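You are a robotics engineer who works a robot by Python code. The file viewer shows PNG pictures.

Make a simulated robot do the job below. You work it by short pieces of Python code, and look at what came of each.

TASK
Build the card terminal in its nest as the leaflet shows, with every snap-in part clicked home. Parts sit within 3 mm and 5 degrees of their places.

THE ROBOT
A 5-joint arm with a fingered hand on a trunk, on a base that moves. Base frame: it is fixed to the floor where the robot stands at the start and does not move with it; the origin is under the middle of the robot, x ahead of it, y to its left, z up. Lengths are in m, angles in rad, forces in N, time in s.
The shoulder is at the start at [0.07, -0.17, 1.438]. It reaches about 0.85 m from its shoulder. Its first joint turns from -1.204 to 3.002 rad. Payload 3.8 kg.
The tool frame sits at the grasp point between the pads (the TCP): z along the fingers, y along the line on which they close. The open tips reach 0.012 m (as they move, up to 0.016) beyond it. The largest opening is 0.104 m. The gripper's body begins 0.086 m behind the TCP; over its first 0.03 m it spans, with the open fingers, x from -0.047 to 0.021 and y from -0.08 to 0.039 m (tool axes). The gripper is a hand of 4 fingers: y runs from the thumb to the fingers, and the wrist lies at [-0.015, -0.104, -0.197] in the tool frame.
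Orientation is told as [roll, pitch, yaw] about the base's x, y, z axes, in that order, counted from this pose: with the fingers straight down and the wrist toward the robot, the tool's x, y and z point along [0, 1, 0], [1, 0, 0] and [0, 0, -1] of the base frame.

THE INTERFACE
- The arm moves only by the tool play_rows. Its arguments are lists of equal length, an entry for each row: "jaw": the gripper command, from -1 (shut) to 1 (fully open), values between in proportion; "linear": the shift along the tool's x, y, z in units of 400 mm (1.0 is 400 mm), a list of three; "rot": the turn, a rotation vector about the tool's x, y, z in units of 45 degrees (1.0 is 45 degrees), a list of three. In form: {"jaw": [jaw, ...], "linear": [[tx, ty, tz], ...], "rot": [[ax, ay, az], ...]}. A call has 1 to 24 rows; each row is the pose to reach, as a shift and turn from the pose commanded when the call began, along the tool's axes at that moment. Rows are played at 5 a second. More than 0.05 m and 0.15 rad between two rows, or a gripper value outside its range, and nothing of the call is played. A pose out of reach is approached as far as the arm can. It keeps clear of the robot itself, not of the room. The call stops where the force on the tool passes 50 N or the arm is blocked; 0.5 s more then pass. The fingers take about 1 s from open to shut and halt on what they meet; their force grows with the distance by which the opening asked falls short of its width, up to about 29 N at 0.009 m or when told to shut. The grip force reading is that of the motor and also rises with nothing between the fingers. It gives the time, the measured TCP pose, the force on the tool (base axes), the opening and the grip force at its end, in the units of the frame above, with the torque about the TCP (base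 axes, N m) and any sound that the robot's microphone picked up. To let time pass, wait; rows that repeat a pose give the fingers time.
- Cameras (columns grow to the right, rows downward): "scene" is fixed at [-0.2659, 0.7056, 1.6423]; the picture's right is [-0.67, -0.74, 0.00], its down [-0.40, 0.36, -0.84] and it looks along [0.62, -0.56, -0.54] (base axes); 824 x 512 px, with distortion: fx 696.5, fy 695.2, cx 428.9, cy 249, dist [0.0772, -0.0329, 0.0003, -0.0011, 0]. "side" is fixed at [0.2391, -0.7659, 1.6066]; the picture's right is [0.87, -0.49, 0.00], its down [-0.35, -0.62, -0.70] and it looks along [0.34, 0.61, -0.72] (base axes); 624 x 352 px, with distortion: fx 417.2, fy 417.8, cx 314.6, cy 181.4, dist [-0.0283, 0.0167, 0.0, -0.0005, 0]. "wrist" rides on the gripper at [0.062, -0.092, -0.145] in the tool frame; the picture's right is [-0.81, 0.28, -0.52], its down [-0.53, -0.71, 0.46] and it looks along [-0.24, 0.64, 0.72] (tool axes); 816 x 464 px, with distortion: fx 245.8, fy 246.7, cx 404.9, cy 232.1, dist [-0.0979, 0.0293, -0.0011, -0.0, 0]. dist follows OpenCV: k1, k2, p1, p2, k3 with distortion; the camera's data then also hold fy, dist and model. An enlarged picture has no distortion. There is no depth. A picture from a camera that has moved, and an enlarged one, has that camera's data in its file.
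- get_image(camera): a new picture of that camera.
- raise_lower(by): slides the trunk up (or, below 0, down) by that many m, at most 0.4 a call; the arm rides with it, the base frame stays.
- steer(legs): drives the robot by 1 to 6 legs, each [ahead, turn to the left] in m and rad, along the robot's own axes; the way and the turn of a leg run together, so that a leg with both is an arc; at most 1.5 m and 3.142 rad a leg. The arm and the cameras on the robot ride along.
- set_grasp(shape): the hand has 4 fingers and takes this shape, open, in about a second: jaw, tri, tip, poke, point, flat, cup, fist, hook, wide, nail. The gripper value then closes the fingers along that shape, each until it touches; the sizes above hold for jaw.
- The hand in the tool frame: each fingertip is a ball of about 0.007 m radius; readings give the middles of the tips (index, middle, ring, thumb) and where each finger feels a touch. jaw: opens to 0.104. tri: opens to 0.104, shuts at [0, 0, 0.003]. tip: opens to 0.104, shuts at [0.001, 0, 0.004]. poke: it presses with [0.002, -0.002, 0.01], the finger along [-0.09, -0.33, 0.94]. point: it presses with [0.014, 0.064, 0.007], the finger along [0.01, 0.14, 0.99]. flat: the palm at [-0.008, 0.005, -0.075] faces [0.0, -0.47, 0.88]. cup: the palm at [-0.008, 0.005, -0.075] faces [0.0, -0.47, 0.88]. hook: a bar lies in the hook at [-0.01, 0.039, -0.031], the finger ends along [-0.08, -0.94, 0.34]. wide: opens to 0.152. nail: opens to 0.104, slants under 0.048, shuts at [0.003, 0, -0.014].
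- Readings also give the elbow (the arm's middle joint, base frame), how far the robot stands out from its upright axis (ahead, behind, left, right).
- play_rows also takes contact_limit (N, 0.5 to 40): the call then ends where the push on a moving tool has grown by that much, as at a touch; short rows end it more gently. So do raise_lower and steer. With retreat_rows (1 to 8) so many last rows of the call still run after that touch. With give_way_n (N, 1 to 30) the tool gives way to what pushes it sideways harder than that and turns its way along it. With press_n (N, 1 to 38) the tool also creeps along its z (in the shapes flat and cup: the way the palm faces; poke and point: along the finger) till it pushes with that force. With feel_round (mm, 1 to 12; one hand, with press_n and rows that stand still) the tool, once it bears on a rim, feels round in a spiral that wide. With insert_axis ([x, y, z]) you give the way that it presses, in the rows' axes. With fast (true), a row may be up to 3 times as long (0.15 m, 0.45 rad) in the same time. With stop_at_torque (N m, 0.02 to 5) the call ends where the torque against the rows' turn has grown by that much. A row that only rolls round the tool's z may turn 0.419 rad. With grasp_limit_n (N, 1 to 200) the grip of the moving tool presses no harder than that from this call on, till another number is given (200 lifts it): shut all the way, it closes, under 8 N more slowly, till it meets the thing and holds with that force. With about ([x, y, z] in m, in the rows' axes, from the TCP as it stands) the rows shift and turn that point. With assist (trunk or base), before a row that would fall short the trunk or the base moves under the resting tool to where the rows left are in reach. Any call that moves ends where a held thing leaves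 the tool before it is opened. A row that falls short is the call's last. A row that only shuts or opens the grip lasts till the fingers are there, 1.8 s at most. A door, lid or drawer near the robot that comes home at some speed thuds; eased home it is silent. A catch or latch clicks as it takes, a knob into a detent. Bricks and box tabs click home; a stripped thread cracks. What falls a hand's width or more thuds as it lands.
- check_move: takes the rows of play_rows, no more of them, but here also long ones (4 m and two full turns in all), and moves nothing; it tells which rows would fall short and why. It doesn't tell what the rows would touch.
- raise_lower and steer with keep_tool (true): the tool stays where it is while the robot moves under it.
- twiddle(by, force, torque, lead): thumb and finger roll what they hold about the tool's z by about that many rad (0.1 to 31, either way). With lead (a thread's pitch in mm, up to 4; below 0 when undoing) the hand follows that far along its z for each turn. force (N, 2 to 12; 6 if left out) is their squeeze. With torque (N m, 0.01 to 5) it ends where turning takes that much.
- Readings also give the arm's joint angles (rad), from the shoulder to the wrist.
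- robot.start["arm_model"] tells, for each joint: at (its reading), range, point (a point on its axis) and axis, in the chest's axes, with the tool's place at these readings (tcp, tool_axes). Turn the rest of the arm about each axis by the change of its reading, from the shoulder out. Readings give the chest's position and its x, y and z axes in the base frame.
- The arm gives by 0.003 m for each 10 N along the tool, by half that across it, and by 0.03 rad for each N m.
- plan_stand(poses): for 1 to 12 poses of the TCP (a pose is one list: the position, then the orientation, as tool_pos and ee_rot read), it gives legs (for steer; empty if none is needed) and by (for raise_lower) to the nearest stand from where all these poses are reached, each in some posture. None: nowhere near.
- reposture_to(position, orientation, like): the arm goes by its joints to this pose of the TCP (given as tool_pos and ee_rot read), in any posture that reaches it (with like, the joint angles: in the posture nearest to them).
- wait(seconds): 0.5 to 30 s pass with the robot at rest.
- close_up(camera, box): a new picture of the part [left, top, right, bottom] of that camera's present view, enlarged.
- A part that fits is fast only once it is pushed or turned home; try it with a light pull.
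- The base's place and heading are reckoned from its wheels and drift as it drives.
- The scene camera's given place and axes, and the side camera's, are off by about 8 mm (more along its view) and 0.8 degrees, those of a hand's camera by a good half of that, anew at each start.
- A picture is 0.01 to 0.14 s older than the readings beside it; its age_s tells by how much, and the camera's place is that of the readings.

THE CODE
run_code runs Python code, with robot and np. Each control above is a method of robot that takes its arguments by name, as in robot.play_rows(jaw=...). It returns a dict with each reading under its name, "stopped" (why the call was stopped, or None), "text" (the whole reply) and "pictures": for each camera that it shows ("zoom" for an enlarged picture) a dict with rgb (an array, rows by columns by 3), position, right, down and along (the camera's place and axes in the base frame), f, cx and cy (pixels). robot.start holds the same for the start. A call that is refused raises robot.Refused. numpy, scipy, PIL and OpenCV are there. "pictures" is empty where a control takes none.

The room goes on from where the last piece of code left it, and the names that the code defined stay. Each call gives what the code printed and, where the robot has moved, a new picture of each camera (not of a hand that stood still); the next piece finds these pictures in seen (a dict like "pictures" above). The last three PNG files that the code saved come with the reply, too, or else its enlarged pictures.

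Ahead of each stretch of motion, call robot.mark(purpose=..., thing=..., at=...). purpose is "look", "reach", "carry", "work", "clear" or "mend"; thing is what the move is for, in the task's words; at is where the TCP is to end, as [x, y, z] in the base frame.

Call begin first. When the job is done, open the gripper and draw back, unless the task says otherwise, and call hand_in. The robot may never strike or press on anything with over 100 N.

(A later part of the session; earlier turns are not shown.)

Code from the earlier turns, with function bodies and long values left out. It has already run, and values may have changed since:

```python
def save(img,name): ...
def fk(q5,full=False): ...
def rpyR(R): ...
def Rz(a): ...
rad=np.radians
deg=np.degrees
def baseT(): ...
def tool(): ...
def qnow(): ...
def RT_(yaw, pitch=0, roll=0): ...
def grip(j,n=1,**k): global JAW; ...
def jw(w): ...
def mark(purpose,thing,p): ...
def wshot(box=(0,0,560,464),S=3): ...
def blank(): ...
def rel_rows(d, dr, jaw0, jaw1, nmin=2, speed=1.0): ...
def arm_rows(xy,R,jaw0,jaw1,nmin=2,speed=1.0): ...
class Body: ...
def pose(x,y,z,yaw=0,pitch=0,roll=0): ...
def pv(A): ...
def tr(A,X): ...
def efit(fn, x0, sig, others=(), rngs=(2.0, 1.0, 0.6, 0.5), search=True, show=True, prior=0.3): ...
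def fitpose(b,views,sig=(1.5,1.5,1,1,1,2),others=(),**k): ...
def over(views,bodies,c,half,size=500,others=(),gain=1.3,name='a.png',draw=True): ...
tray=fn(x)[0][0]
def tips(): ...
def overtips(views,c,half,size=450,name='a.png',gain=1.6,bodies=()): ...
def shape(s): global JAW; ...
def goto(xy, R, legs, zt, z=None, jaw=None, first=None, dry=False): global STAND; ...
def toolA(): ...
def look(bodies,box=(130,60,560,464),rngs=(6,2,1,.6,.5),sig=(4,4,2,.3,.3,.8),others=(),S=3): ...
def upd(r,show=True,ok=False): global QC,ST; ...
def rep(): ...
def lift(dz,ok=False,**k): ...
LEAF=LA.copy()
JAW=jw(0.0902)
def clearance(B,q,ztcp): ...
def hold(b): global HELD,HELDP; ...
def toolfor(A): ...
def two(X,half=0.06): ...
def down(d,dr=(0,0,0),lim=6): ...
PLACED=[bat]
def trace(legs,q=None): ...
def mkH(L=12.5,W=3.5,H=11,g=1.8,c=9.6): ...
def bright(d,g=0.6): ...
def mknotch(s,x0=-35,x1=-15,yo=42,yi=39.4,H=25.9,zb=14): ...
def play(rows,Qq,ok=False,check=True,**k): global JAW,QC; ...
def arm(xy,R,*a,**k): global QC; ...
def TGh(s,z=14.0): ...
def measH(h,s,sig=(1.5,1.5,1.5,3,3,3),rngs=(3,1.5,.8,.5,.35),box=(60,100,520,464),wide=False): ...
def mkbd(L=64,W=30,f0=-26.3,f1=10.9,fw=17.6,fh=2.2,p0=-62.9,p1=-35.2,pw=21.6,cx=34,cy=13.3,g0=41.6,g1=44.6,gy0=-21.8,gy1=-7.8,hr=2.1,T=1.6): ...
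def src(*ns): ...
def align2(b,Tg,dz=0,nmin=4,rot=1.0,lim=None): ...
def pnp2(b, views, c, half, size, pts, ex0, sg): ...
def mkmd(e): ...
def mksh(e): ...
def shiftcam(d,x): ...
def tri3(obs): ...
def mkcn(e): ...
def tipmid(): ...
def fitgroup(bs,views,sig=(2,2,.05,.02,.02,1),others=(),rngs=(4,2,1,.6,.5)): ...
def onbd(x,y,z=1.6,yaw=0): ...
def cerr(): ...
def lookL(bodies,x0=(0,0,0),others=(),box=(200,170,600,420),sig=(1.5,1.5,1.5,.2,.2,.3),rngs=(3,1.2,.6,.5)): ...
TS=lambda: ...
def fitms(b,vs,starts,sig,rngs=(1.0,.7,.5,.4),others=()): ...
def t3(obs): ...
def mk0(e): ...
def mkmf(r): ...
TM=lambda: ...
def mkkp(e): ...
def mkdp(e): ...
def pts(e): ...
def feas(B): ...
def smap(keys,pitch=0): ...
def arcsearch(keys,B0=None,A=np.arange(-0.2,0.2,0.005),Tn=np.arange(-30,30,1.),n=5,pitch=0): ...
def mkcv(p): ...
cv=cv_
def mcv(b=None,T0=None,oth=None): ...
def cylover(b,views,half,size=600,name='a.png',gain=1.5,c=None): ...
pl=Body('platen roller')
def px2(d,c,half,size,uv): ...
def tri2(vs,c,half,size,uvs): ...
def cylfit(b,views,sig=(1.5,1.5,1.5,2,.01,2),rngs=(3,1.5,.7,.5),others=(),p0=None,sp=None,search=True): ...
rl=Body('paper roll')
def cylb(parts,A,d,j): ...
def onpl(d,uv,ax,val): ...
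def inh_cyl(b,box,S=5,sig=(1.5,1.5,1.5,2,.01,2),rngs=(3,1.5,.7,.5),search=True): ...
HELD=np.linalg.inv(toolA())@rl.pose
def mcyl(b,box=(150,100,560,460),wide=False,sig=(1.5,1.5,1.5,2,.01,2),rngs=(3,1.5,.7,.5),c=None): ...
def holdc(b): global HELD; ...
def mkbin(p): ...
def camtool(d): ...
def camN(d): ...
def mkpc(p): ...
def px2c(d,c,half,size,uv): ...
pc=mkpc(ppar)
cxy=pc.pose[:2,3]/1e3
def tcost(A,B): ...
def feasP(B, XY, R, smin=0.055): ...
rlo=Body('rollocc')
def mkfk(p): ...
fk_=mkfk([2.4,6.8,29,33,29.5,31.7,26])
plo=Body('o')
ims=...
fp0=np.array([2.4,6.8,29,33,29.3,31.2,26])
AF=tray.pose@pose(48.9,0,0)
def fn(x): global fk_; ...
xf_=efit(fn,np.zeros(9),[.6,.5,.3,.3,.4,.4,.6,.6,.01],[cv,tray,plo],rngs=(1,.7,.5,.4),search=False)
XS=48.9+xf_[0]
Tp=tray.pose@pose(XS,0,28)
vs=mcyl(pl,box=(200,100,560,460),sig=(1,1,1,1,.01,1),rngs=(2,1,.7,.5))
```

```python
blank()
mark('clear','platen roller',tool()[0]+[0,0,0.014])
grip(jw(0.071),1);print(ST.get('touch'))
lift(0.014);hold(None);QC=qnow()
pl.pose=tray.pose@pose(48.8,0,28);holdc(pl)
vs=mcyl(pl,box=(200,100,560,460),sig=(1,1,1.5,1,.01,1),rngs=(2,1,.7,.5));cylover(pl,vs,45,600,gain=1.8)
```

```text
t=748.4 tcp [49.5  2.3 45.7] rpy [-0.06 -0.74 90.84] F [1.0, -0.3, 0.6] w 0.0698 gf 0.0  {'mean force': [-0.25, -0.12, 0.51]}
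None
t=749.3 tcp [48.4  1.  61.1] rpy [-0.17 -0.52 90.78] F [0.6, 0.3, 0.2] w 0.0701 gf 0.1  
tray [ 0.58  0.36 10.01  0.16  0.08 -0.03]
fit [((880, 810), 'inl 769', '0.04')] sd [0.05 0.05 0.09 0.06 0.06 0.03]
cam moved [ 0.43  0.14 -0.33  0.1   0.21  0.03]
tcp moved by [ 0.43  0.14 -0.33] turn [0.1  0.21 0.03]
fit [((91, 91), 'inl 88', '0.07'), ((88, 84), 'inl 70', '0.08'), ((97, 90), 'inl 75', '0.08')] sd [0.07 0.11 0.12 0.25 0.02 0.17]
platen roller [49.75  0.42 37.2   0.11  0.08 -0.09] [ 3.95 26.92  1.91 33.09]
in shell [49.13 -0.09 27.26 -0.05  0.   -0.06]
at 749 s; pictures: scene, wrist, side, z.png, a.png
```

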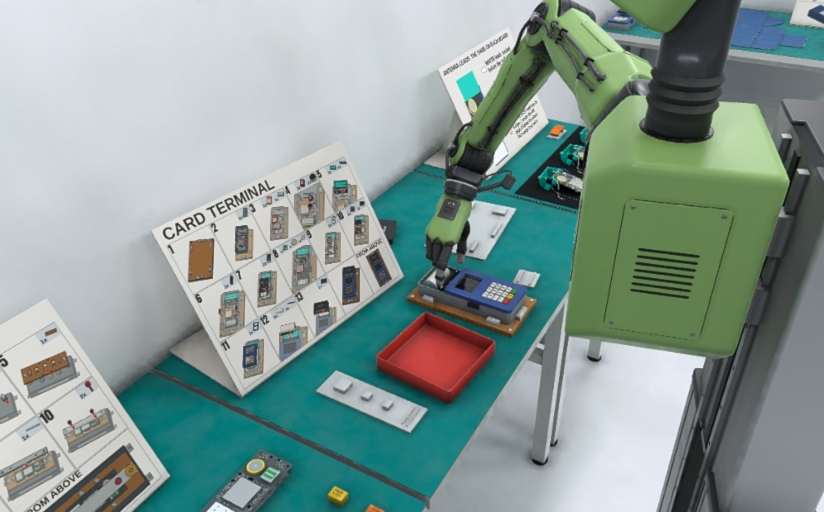

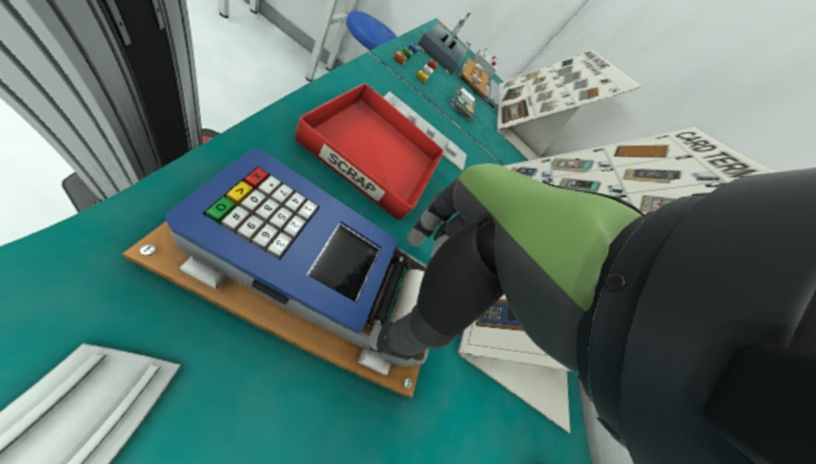

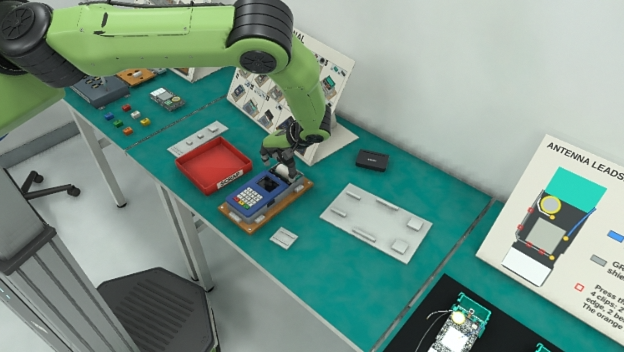

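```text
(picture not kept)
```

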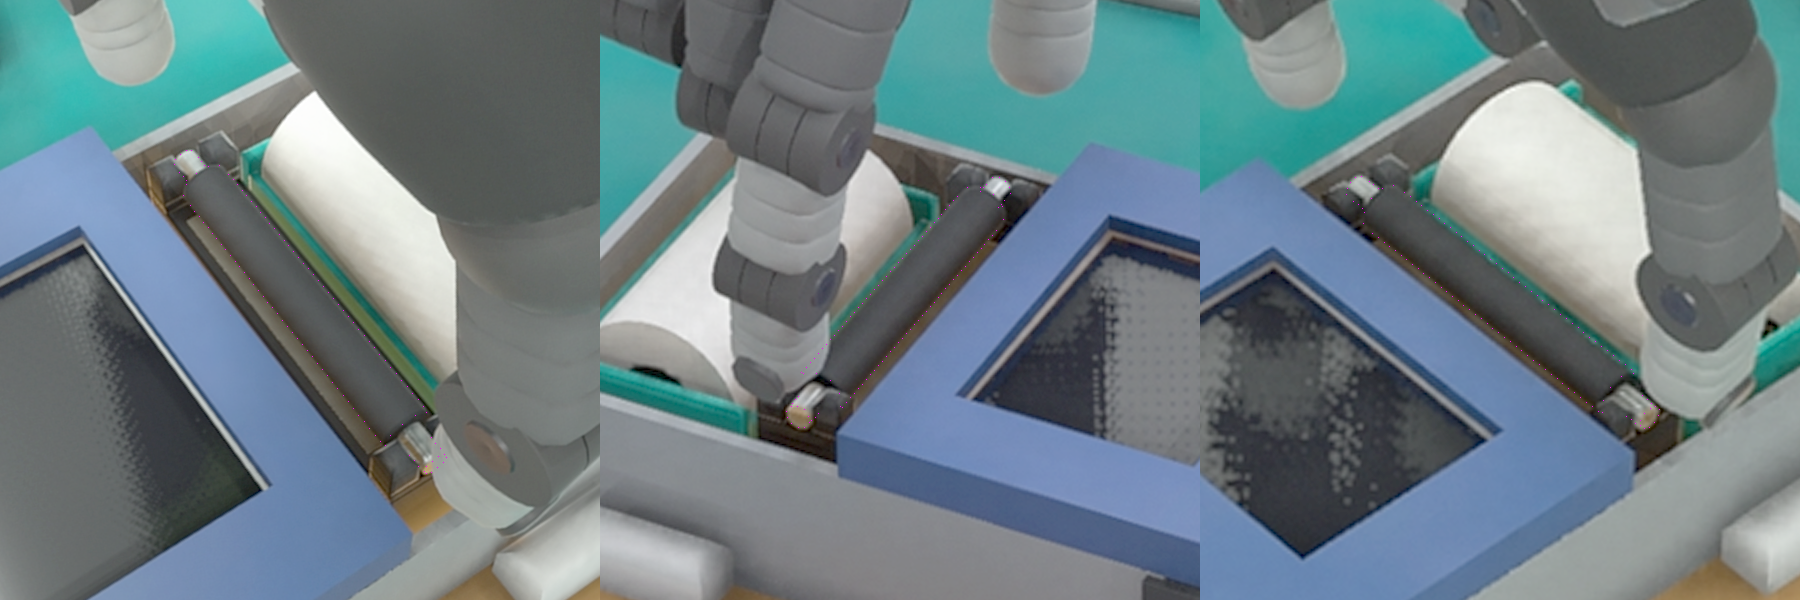

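```python
blank()
c=pl.pose[:3,3];mark('work','platen roller',[c[0]/1e3,c[1]/1e3+0.001,0.051])
d=np.r_[c[0]-tool()[0][0]*1e3-0.2,0,0];print(d)
rows,dz,Qq=rel_rows(d/1e3,rad(np.array([0.7,0,0])),JAW,jw(0.022),nmin=4);play(rows,Qq);rep()
lift(-0.0135-dz[-1],ok=True,contact_limit=8);print(ST.get('touch'))
fv=two(c/1e3+[0,0,.005],0.055);cylfit(pl,fv,sig=(.5,.5,.5,.5,.01,.5),rngs=(1,.7,.5),others=[tray,cv],search=False);print(pv(np.linalg.inv(tray.pose)@pl.pose));cylover(pl,fv,45,700,gain=1.8)
```

```text
[0.7501 0.     0.    ]
t=750.6 tcp [50.   2.1 63.1] rpy [-0.4  -1.2  90.87] F [0.2, -0.5, 0.3] w 0.0258 gf 0.1  
>> ['heard: snap']
t=752.1 tcp [50.5  1.  52.8] rpy [-0.46 -0.97 90.81] F [-0.7, -0.6, 3.4] w 0.0217 gf 0.1 the force on the tool changed by as much as was asked; the commanded pose is now the measured one {'heard': 'snap'}
[None, None, None, [-0.0003, -0.0218, 0.0121]]
fit [((70, 68), 'inl 58', '0.10'), ((75, 69), 'inl 51', '0.06')] sd [0.12 0.17 0.17 0.35 0.02 0.26]
platen roller [49.57  0.38 37.38  0.01  0.08 -0.03] [ 3.95 26.92  1.91 33.09]
[48.95 -0.13 27.44 -0.16  0.    0.  ]
at 752 s; pictures: scene, wrist, side, z.png, a.png
```

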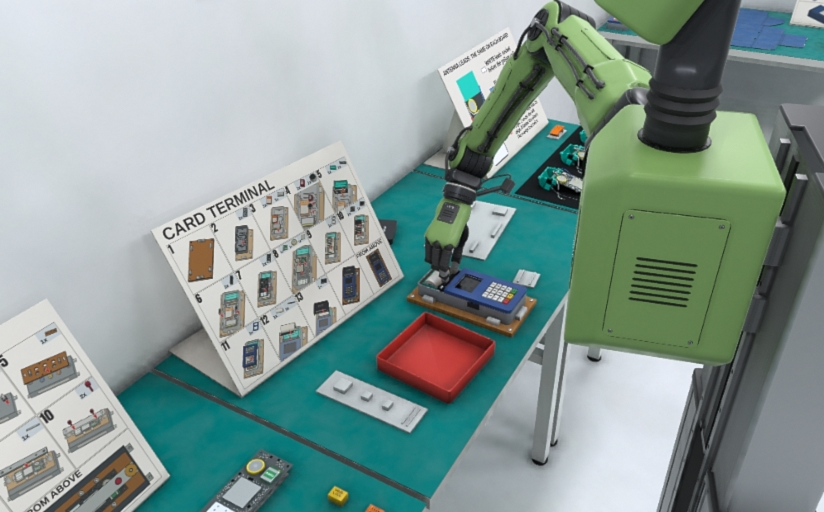

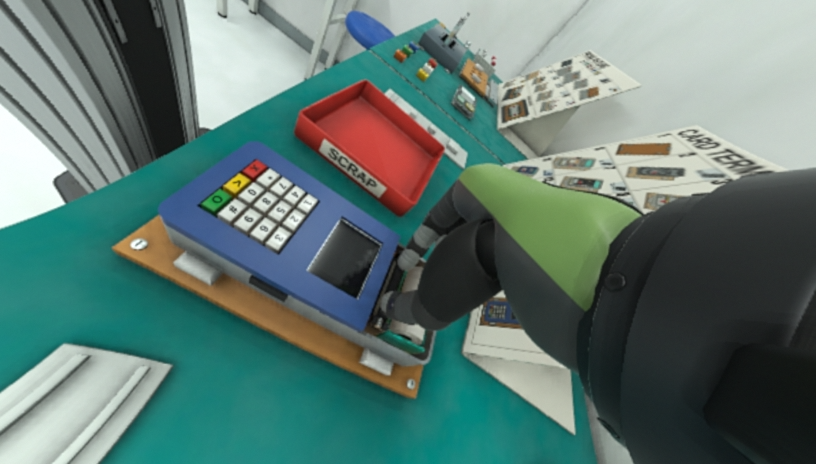

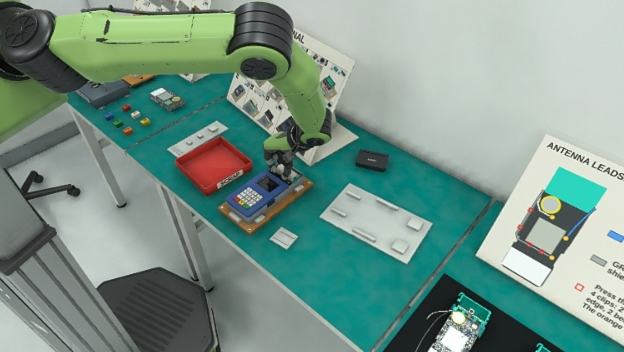

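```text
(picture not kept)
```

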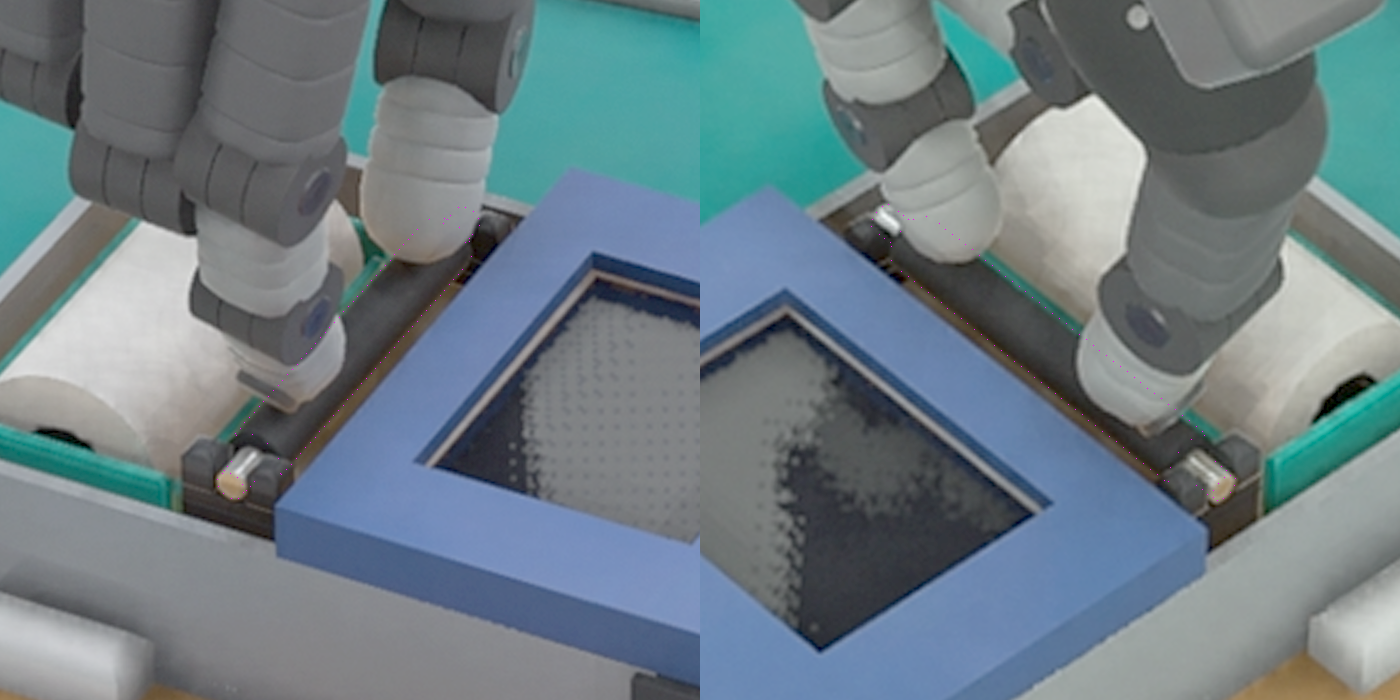

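```python
blank()
plo.pose=pl.pose.copy();PLACED.append(plo);QC=qnow()
c=rlo.pose[:3,3];print(c);mark('work','paper roll',[c[0]/1e3,c[1]/1e3+0.001,0.054])
lift(0.008)
rows,zs,Qq=arm_rows([c[0]/1e3,c[1]/1e3+0.001],RT_(90,-5),JAW,JAW);print((zs*1e3).round(1),Qq[-1].round(2))
arm([c[0]/1e3,c[1]/1e3+0.001],RT_(90,-5),JAW,zmin=0.0595,z=0.061)
lift(-0.010,ok=True,contact_limit=8);print(ST.get('touch'))
mark('clear','paper roll',tool()[0]+[0,0,0.03])
lift(0.03);QC=qnow()
rl.pose=rlo.pose.copy();holdc(rl)
vs=mcyl(rl,box=(200,100,560,460));cylover(rl,vs,50,600);rlo.pose=rl.pose.copy()
cylfit(pl,vs,sig=(.5,.5,.5,.5,.01,.5),rngs=(1,.7,.5),others=[tray,cv],search=False);print(pv(np.linalg.inv(tray.pose)@pl.pose))
```

```text
[75.8111  1.2545 28.8627]
t=752.8 tcp [49.5  1.1 60.5] rpy [-0.46 -1.26 90.81] F [0.0, 0.8, -0.2] w 0.0216 gf 0.2  
[60.5 65.2 70.6] [-1.02  1.94  1.6   0.61  0.79]
t=754.3 tcp [76.   4.  60.3] rpy [-4.81  0.17 90.18] F [0.4, 0.0, 0.3] w 0.0216 gf 0.1  
t=755.6 tcp [76.1  4.3 54.4] rpy [-4.81  0.17 90.18] F [-0.4, -0.4, 2.9] w 0.0208 gf 0.2 the force on the tool changed by as much as was asked; the commanded pose is now the measured one 
[[0.003, 0.0191, 0.0115], None, None, [0.0032, -0.0222, 0.0115]]
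t=757.0 tcp [75.   3.1 83.4] rpy [-4.81  0.17 90.07] F [0.0, -0.1, 1.3] w 0.0223 gf 0.0  
tray [ 0.56  0.37 10.    0.16  0.08 -0.02]
fit [((821, 735), 'inl 722', '0.03')] sd [0.06 0.07 0.09 0.06 0.05 0.03]
cam moved [ 0.29 -0.34 -0.86  0.13  0.11  0.03]
tcp moved by [ 0.29 -0.34 -0.86] turn [0.13 0.11 0.03]
fit [((107, 107), 'inl 106', '0.02'), ((73, 72), 'inl 72', '0.01'), ((76, 73), 'inl 72', '0.04')] sd [0.05 0.06 0.07 0.14 0.02 0.12]
paper roll [76.03  1.52 28.79  0.31  0.08 -0.09] [13.99 28.55]
in shell [75.45  0.94 18.89  0.16 -0.01 -0.07]
fit [((103, 100), 'inl 96', '0.07'), ((103, 98), 'inl 63', '0.11'), ((103, 96), 'inl 86', '0.04')] sd [0.06 0.09 0.1  0.22 0.02 0.15]
platen roller [49.53  0.53 37.31  0.05  0.08 -0.13] [ 3.95 26.92  1.91 33.09]
[48.94  0.01 27.38 -0.11  0.   -0.11]
at 757 s; pictures: scene, wrist, side, z.png, a.png
```

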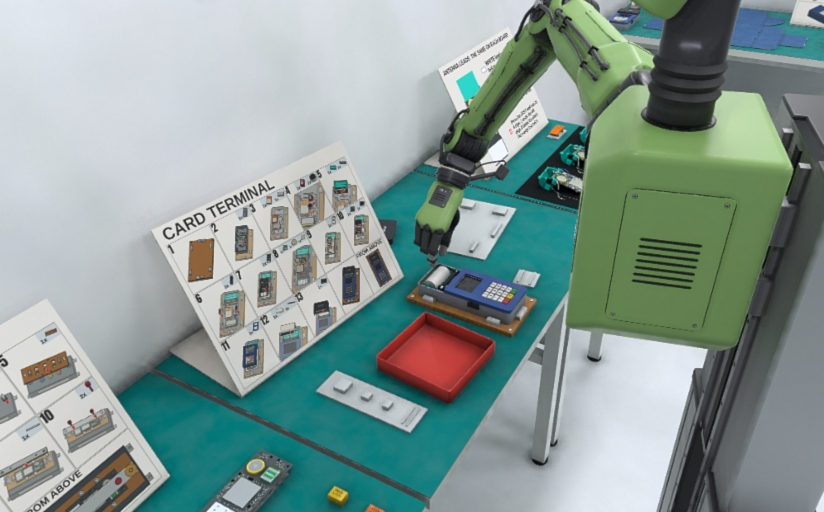

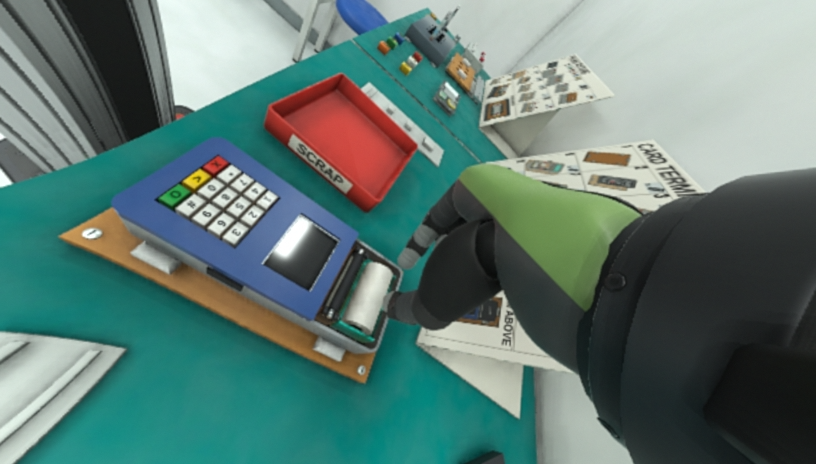

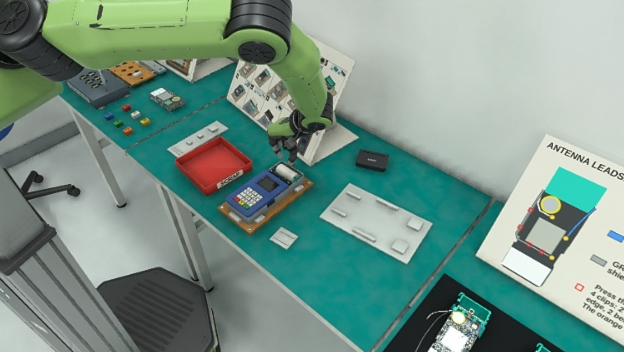

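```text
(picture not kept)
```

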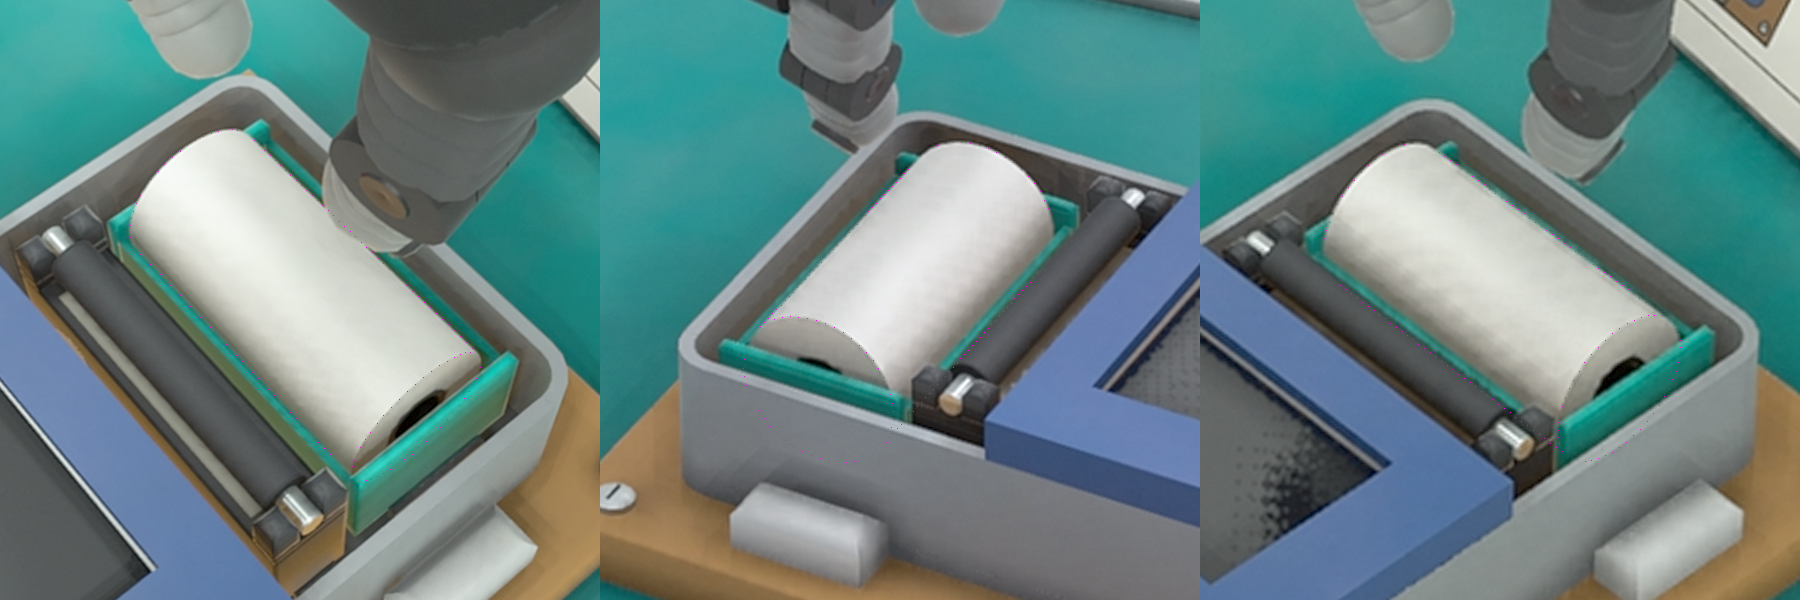

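```python
blank()
b0=baseT();print(b0[:2],deg(b0[2]))
U,V=np.meshgrid(np.arange(0.15,0.30,0.02),np.arange(-0.17,-0.07,0.02),indexing='ij');XY=np.c_[U.ravel(),V.ravel()]
for h in (16,22,28,34):
    B=np.array([b0[0],b0[1],rad(h)]);print('h',h,'pick',feasP(B,cxy[None],RT_(23.7),0.03)[0].round(3),'place',feasP(B,np.array([[0.0685,0]]),RT_(90),0.03)[0].round(3))
    for ph in (60,70,80,90):
        S=np.minimum(feasP(B,XY,RT_(ph),0.045)[0],feasP(B,XY,RT_(ph-90),0.045)[0])
        if S.max()>0:
            i=np.where(S>0)[0];i=i[np.argsort(-XY[i,0]-S[i]*0.1)][:4];print('   ',ph,[(int(round(XY[j,0]*1e3)),int(round(XY[j,1]*1e3)),round(float(S[j]),3)) for j in i])
print(LEAF)
```

```text
[-0.3998  0.2933] 16.237260586612628
h 16 pick [0.06] place [0.121]
    80 [(170, -130, 0.052), (150, -110, 0.081), (150, -130, 0.073), (150, -150, 0.061)]
    90 [(170, -90, 0.06), (170, -110, 0.047), (150, -90, 0.08), (150, -110, 0.072)]
h 22 pick [0.074] place [0.]
    80 [(170, -110, 0.078), (170, -130, 0.067), (170, -150, 0.052), (150, -130, 0.076)]
    90 [(190, -90, 0.059), (170, -90, 0.077), (170, -110, 0.067), (170, -130, 0.052)]
h 28 pick [0.08] place [0.]
    70 [(150, -170, 0.065)]
    80 [(190, -90, 0.072), (190, -110, 0.069), (190, -130, 0.054), (170, -130, 0.071)]
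    90 [(210, -90, 0.046), (190, -90, 0.068), (190, -110, 0.054)]
h 34 pick [0.082] place [0.]
    70 [(170, -150, 0.059), (150, -170, 0.056), (150, -150, 0.052), (150, -130, 0.049)]
    80 [(210, -90, 0.067), (210, -110, 0.051), (190, -110, 0.067), (190, -90, 0.064)]
    90 [(210, -90, 0.051)]
[[  0.9915   0.1304  -0.0012 -11.1765]
 [ -0.1304   0.9915  -0.      42.9095]
 [  0.0012   0.0002   1.      -0.2148]
 [  0.       0.       0.       1.    ]]
at 757 s; pictures: z.png
```

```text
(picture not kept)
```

```python
blank()
U,V=np.meshgrid(np.arange(-0.04,0.001,0.01),np.arange(-0.28,-0.199,0.01),indexing='ij');XY=np.c_[U.ravel(),V.ravel()]
for h in (4,0,-4,-8,-12):
    B=np.array([b0[0],b0[1],rad(h)])
    for ph in (50,60,70,80,90):
        S=np.minimum(feasP(B,XY,RT_(ph),0.045)[0],feasP(B,XY,RT_(ph-90),0.045)[0])
        if S.max()>0:
            i=np.where(S>0)[0];i=i[np.argsort(-S[i])][:3];print(h,ph,len(np.where(S>0)[0]),[(int(round(XY[j,0]*1e3)),int(round(XY[j,1]*1e3)),round(float(S[j]),3)) for j in i])
Rk=RT_(23.7);pk=tr(pc.pose,np.array([[0,0,-3.3]]))[0]-Rk@np.array([0,-0.5,4.0]);print(pk)
for bend in ([0,0],[-0.02,-0.04],[-0.03,-0.06]):
    BEND=np.array(bend,float)
    try:
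        rows,zs,Qq=arm_rows(pk[:2]/1e3,Rk,1,jw(0.068));print(bend,(zs*1e3).round(0),np.round([clearance(b0,q,z_) for q,z_ in zip(Qq,zs)],3),robot.check_move(**rows)['text'][:40])
    except Exception as e: print(e)
BEND=np.zeros(2)
```

```text
4 60 42 [(0, -280, 0.075), (-10, -280, 0.074), (0, -270, 0.073)]
4 70 14 [(0, -260, 0.082), (-10, -260, 0.082), (0, -250, 0.081)]
0 60 31 [(-10, -280, 0.079), (-20, -280, 0.077), (-10, -270, 0.077)]
0 70 36 [(-20, -260, 0.086), (-10, -250, 0.085), (-30, -270, 0.085)]
0 80 10 [(0, -210, 0.092), (0, -220, 0.09), (0, -200, 0.089)]
-4 60 20 [(-30, -280, 0.081), (-20, -270, 0.08), (-40, -280, 0.079)]
-4 70 44 [(-40, -260, 0.088), (-30, -250, 0.087), (-20, -240, 0.087)]
-4 80 33 [(-30, -220, 0.094), (-20, -210, 0.094), (-10, -200, 0.093)]
-4 90 7 [(-10, -200, 0.091), (0, -200, 0.086), (0, -210, 0.081)]
-8 60 14 [(-40, -270, 0.082), (-30, -260, 0.081), (-40, -260, 0.08)]
-8 70 39 [(-40, -240, 0.089), (-30, -230, 0.089), (-20, -220, 0.088)]
-8 80 34 [(-40, -210, 0.096), (-30, -200, 0.095), (-40, -200, 0.094)]
-8 90 23 [(-30, -200, 0.092), (-30, -210, 0.088), (-20, -200, 0.085)]
-12 60 10 [(-40, -240, 0.081), (-40, -250, 0.08), (-40, -230, 0.078)]
-12 70 20 [(-40, -210, 0.087), (-40, -200, 0.087), (-40, -220, 0.084)]
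-12 80 14 [(-40, -200, 0.084), (-40, -210, 0.08), (-40, -220, 0.076)]
-12 90 12 [(-40, -200, 0.081), (-40, -210, 0.078), (-40, -220, 0.073)]
[ 283.8437 -120.8342   17.6154]
[0, 0] [ 82.  85.  91. 102. 116. 134. 155. 178. 202. 225. 245. 258. 264.] [0.088 0.085 0.078 0.069 0.052 0.032 0.013 0.002 0.015 0.032 0.046 0.043 0.039] every row is in reach
fingertips at the 
[-0.02, -0.04] [ 82.  83.  85.  90.  99. 114. 135. 160. 187. 215. 240. 257. 264.] [0.088 0.086 0.08  0.071 0.054 0.04  0.036 0.04  0.047 0.053 0.056 0.045 0.039] every row is in reach
fingertips at the 
[-0.03, -0.06] [ 82.  82.  81.  84.  93. 107. 128. 154. 182. 211. 238. 257. 264.] [0.088 0.086 0.082 0.072 0.058 0.053 0.055 0.06  0.063 0.064 0.062 0.045 0.039] every row is in reach
fingertips at the
at 757 s; pictures: scene, wrist, side, z.png
```

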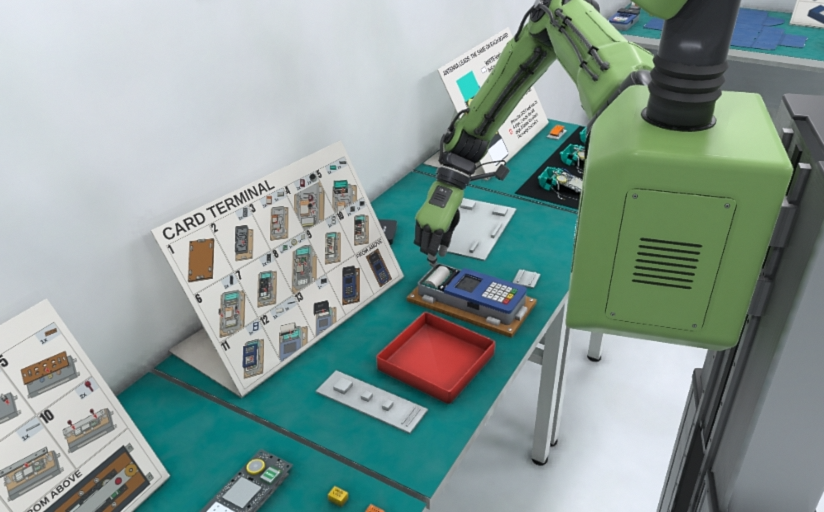

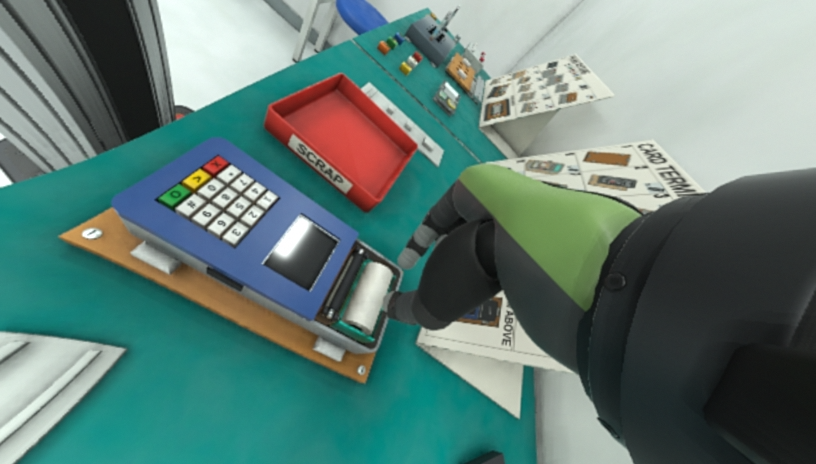

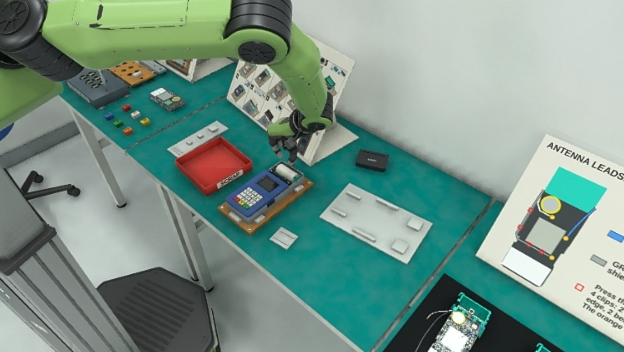

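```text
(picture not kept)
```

```python
blank()
BEND=np.array([-0.03,-0.06])
rows,zs,Qq=arm_rows(pk[:2]/1e3,Rk,1,jw(0.068));print([round(clearance(b0,Qq[-1],z_),3) for z_ in(0.26,0.2,0.15,0.1,0.05,0.017)])
p,R,axs,pts=fk(Qq[-1],True);print((pts@Rz(b0[2]).T+[b0[0],b0[1],0.017-p[2]]).round(3))
mark('reach','paper cover',pk/1e3)
shape('tri')
try: arm(pk[:2]/1e3,Rk,jw(0.068),zmin=0.075,z=0.048)
finally: BEND=np.zeros(2)
v=look([pc],box=(280,150,520,400),rngs=(8,3,1.5,.7,.5),sig=(4,4,2,.3,.3,.8),S=4)
print(tr(np.linalg.inv(pc.pose),np.r_[[tool()[0]*1e3],tips()[[0,1,3]]]).round(1));print(ST['fingertips'])
overtips([v]+two(pc.pose[:3,3]/1e3,0.07),pc.pose[:3,3]+[0,0,5],65,size=600,bodies=[pc],gain=2)
```

```text
[np.float64(0.039), np.float64(0.039), np.float64(0.039), np.float64(0.039), np.float64(0.039), np.float64(0.039)]
[[-0.305  0.217  0.234]
 [-0.285  0.15   0.234]
 [-0.055 -0.084  0.324]
 [ 0.192 -0.172  0.214]
 [ 0.223 -0.159  0.17 ]]
t=757.9 tcp [75.5  2.7 83. ] rpy [-4.87  0.11 90.09] F [-0.4, 0.0, -0.2] w 0.0946 gf 0.2  
[[0.0078, 0.056, 0.0041], [-0.0093, 0.0507, 0.004], [-0.0256, -0.0067, -0.0562], [0.0014, -0.0569, 0.0023]]
t=765.5 tcp [ 284.8 -120.9   49. ] rpy [-0.11 -0.11 23.63] F [0.0, -0.7, 0.0] w 0.0697 gf 0.1  
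fit [((249, 241), 'inl 240', '0.03')] sd [0.15 0.15 0.36 0.24 0.27 0.13]
cam moved [-1.3   0.42  0.55  0.11  0.01 -0.05]
tcp moved by [-1.3   0.42  0.55] turn [ 0.11  0.01 -0.05]
[[ -0.3  -0.4  32.6]
 [-40.9  -9.3  28.8]
 [-41.1   8.8  28.8]
 [ 41.1  -1.1  29. ]]
[[0.009, 0.0406, 0.0039], [-0.0091, 0.0408, 0.004], [-0.0255, -0.0065, -0.0545], [0.0006, -0.0414, 0.0035]]
at 766 s; pictures: scene, wrist, side, z.png, a.png
```

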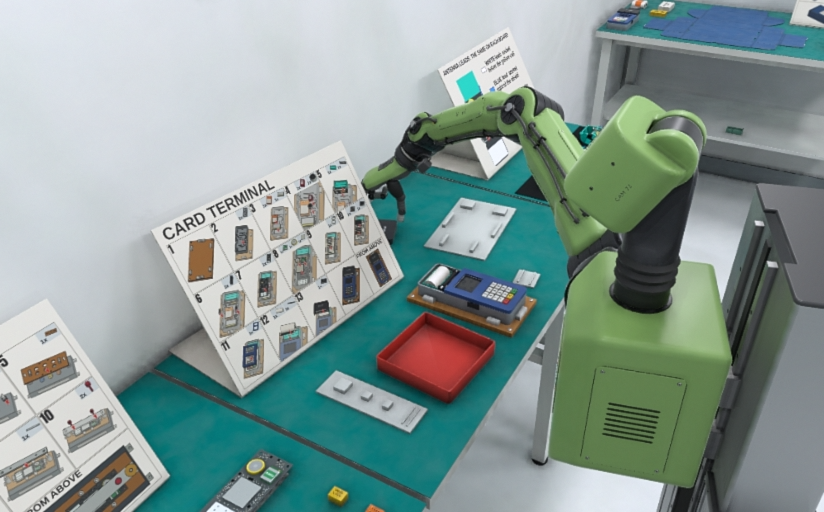

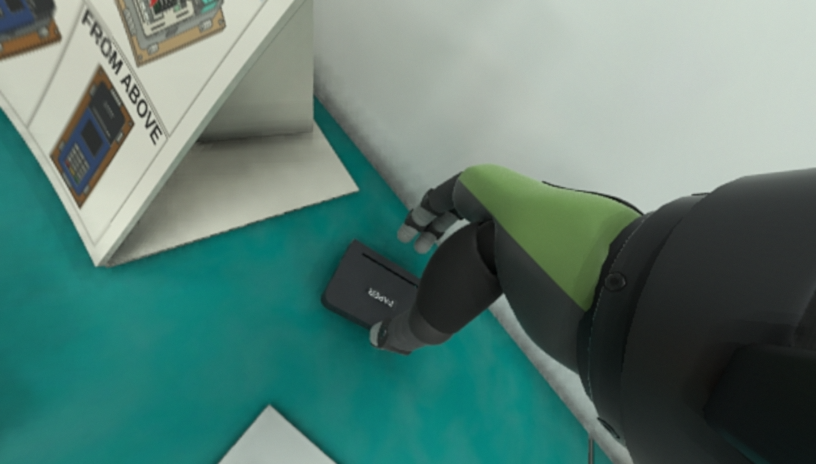

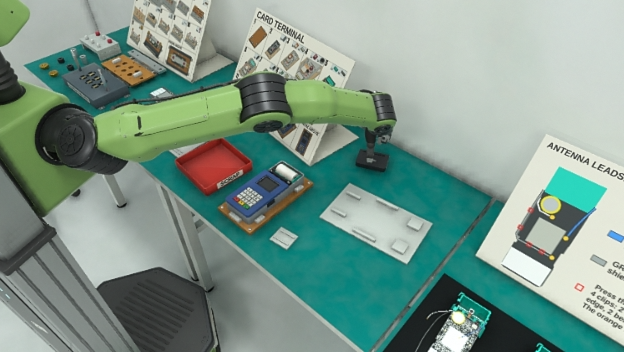

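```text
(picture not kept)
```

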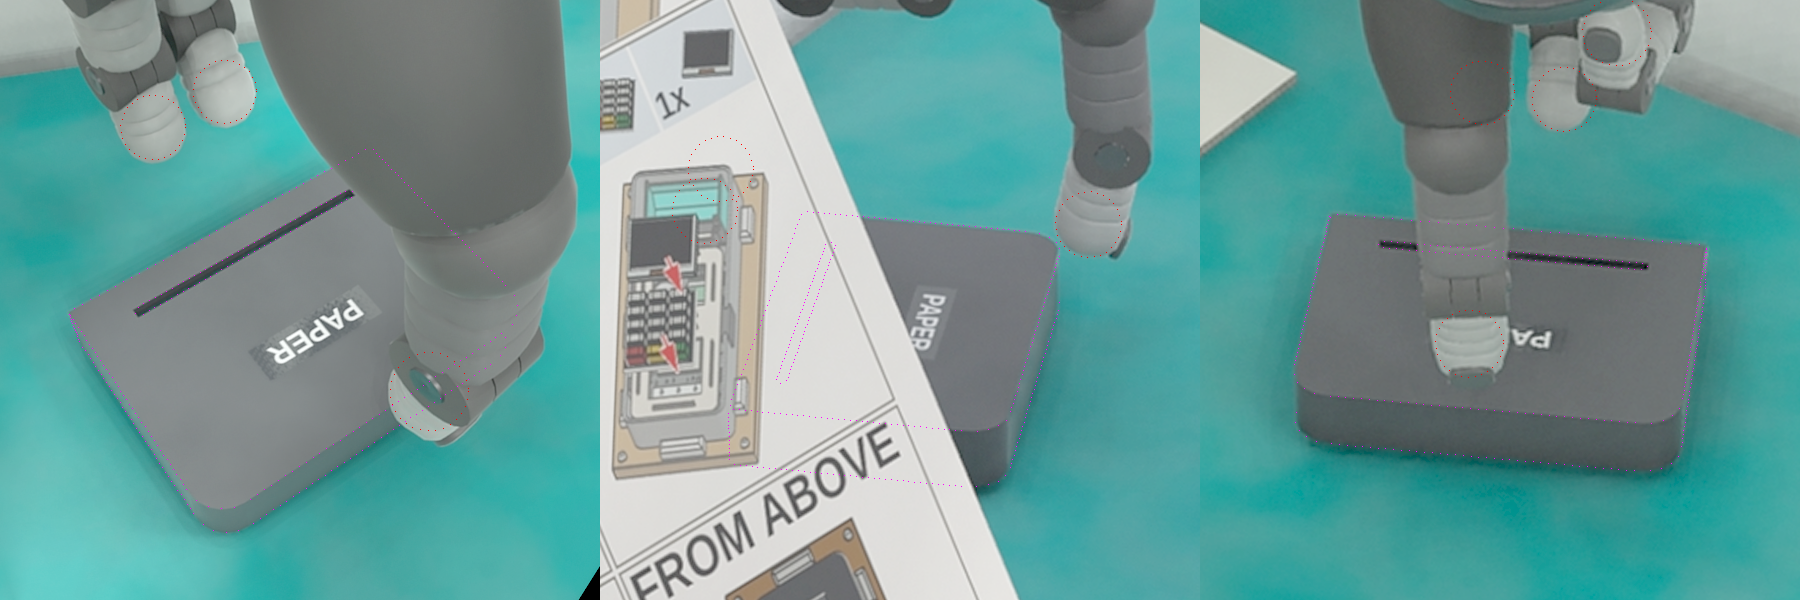

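```python
blank()
lift(-0.0326,contact_limit=3)
grip(-1,2,grasp_limit_n=6);print(ST['touch'],ST['fingertips'])
BOXP=(300,180,500,400)
a=camN(wshot(BOXP,4))
fitpose(pc,[a],sig=(2,2,1,1,1,1.5),rngs=(3,1.5,.7,.5));hold(pc);H0=HELD.copy();print(pv(HELD))
print(tr(np.linalg.inv(pc.pose),tr(toolA(),np.array([t for t in ST['touch'] if t])*1e3)).round(1))
over([a]+two(pc.pose[:3,3]/1e3,0.07)[1:],[pc],pc.pose[:3,3],60,size=700,gain=2)
```

```text
t=768.1 tcp [ 283.3 -119.5   16.1] rpy [-0.23 -0.11 23.58] F [0.0, 0.2, -0.3] w 0.0697 gf 0.0  
t=769.4 tcp [ 283.3 -119.7   15.8] rpy [-0.23  0.06 23.58] F [0.1, -1.1, 0.1] w 0.0557 gf 6.1  {'mean force': [-0.05, -0.24, 0.05]}
[[0.0088, 0.0273, 0.0041], [-0.0092, 0.0271, 0.0032], None, [0.0002, -0.032, 0.0032]] [[0.0098, 0.0339, 0.0043], [-0.0095, 0.0315, 0.0043], [-0.0249, -0.0069, -0.0566], [0.0003, -0.0383, 0.0034]]
fit [((221, 192), 'inl 191', '0.02')] sd [0.22 0.06 0.41 0.28 0.32 0.14]
paper cover [ 280.92 -121.9    17.42 -156.66    0.47   -0.11]
[ -1.11  -3.06  -1.57 -89.76  -0.52 179.66]
[[-30.3 -10.   -6. ]
 [-30.1   8.   -5. ]
 [ 29.   -1.2  -4.5]]
at 769 s; pictures: scene, wrist, side, z.png, a.png
```

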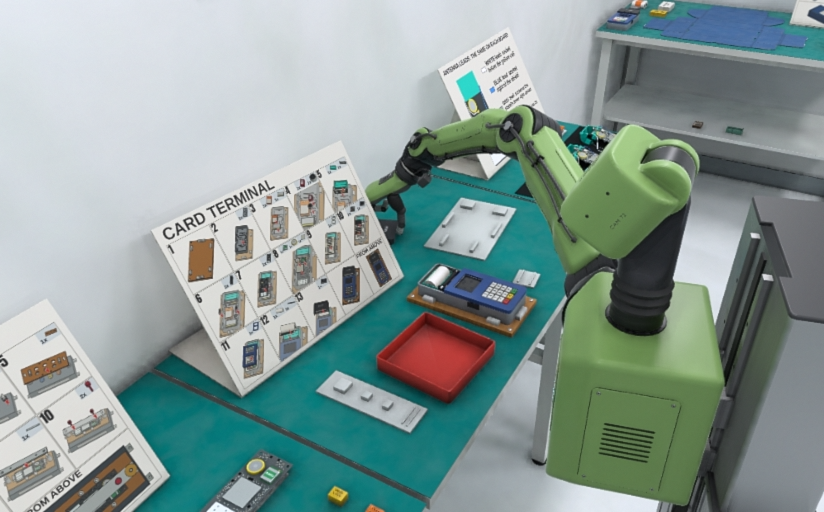

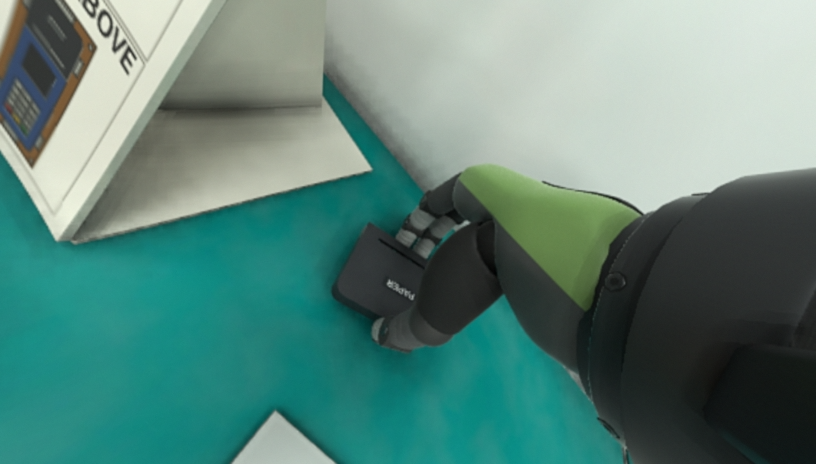

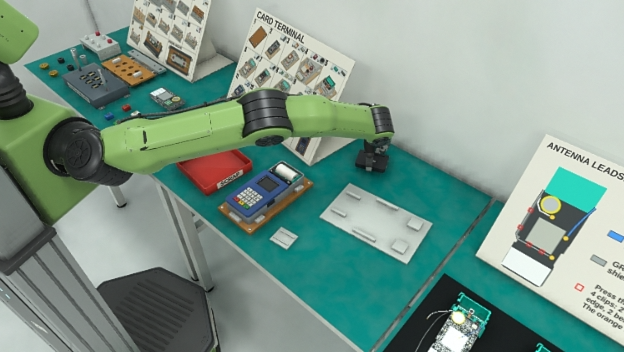

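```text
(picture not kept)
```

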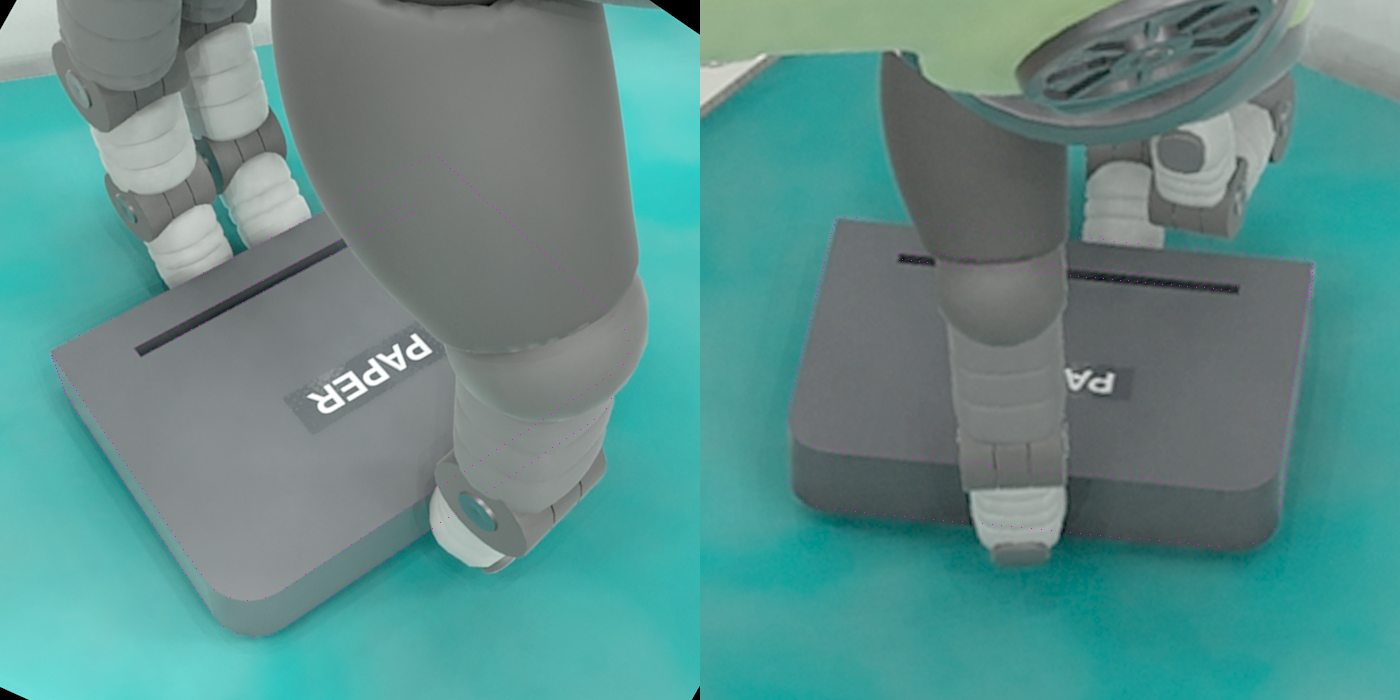

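```python
blank()
Ts=pose(-18,-222,17,260);p_,R_=toolfor(Ts);mark('carry','paper cover',p_)
lift(0.012)
a=camN(wshot(BOXP,4));pc.pose=toolA()@HELD;fitpose(pc,[a],sig=(1,1,1,2,2,1.5),rngs=(3,1.5,.7,.5));hold(pc);print(pv(HELD),ST['touch'])
p_,R_=toolfor(Ts);print(p_,deg(rpyR(R_)))
legs=[[0,rad(-4)-baseT()[2]]];trace(legs);goto(p_[:2],R_,legs,0.05,dry=True)
```

```text
t=770.3 tcp [ 283.9 -120.2   26.6] rpy [ 0.    0.   23.69] F [0.2, 0.8, 0.6] w 0.0553 gf 6.0  
fit [((218, 189), 'inl 188', '0.01')] sd [0.21 0.06 0.4  0.28 0.33 0.14]
paper cover [ 280.98 -122.84   27.93 -156.82    0.37    1.37]
[  -1.22   -3.76   -1.28  -89.49   -0.37 -178.63] [[0.0087, 0.0268, 0.0035], [-0.0091, 0.0275, 0.0042], None, [-0.0005, -0.0335, 0.003]]
[-0.0186 -0.2181  0.0157] [ 1.3701  0.3543 80.5222]
hand track [[0.24, -0.18], [0.2, -0.23], [0.15, -0.28], [0.1, -0.33]]
clear arm-first -0.000 drive-first 0.040 pre 0.116 z end 0.050 rows 14 q [-1.05  2.12  1.14  1.21  0.82] via [ 0.13 -0.05]
at 770 s; pictures: scene, wrist, side, z.png
```

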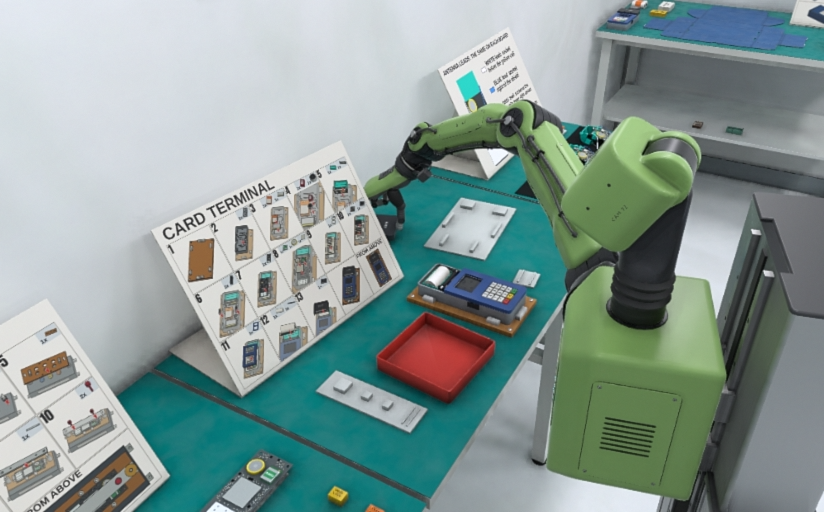

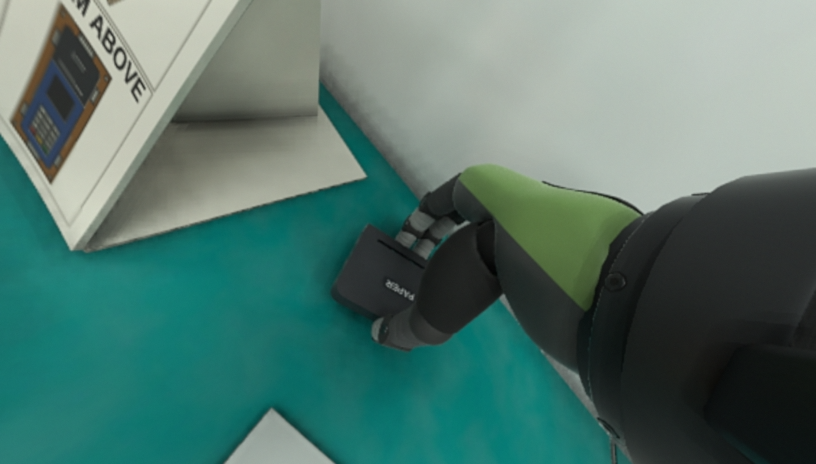

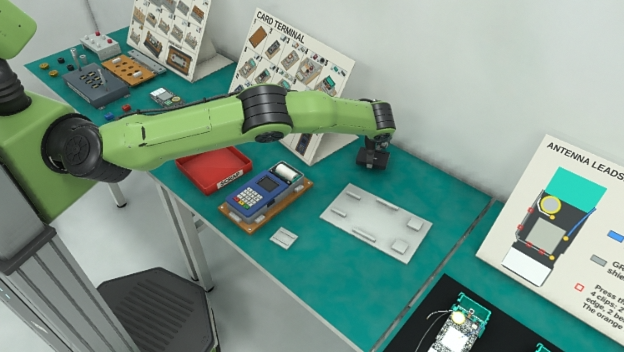

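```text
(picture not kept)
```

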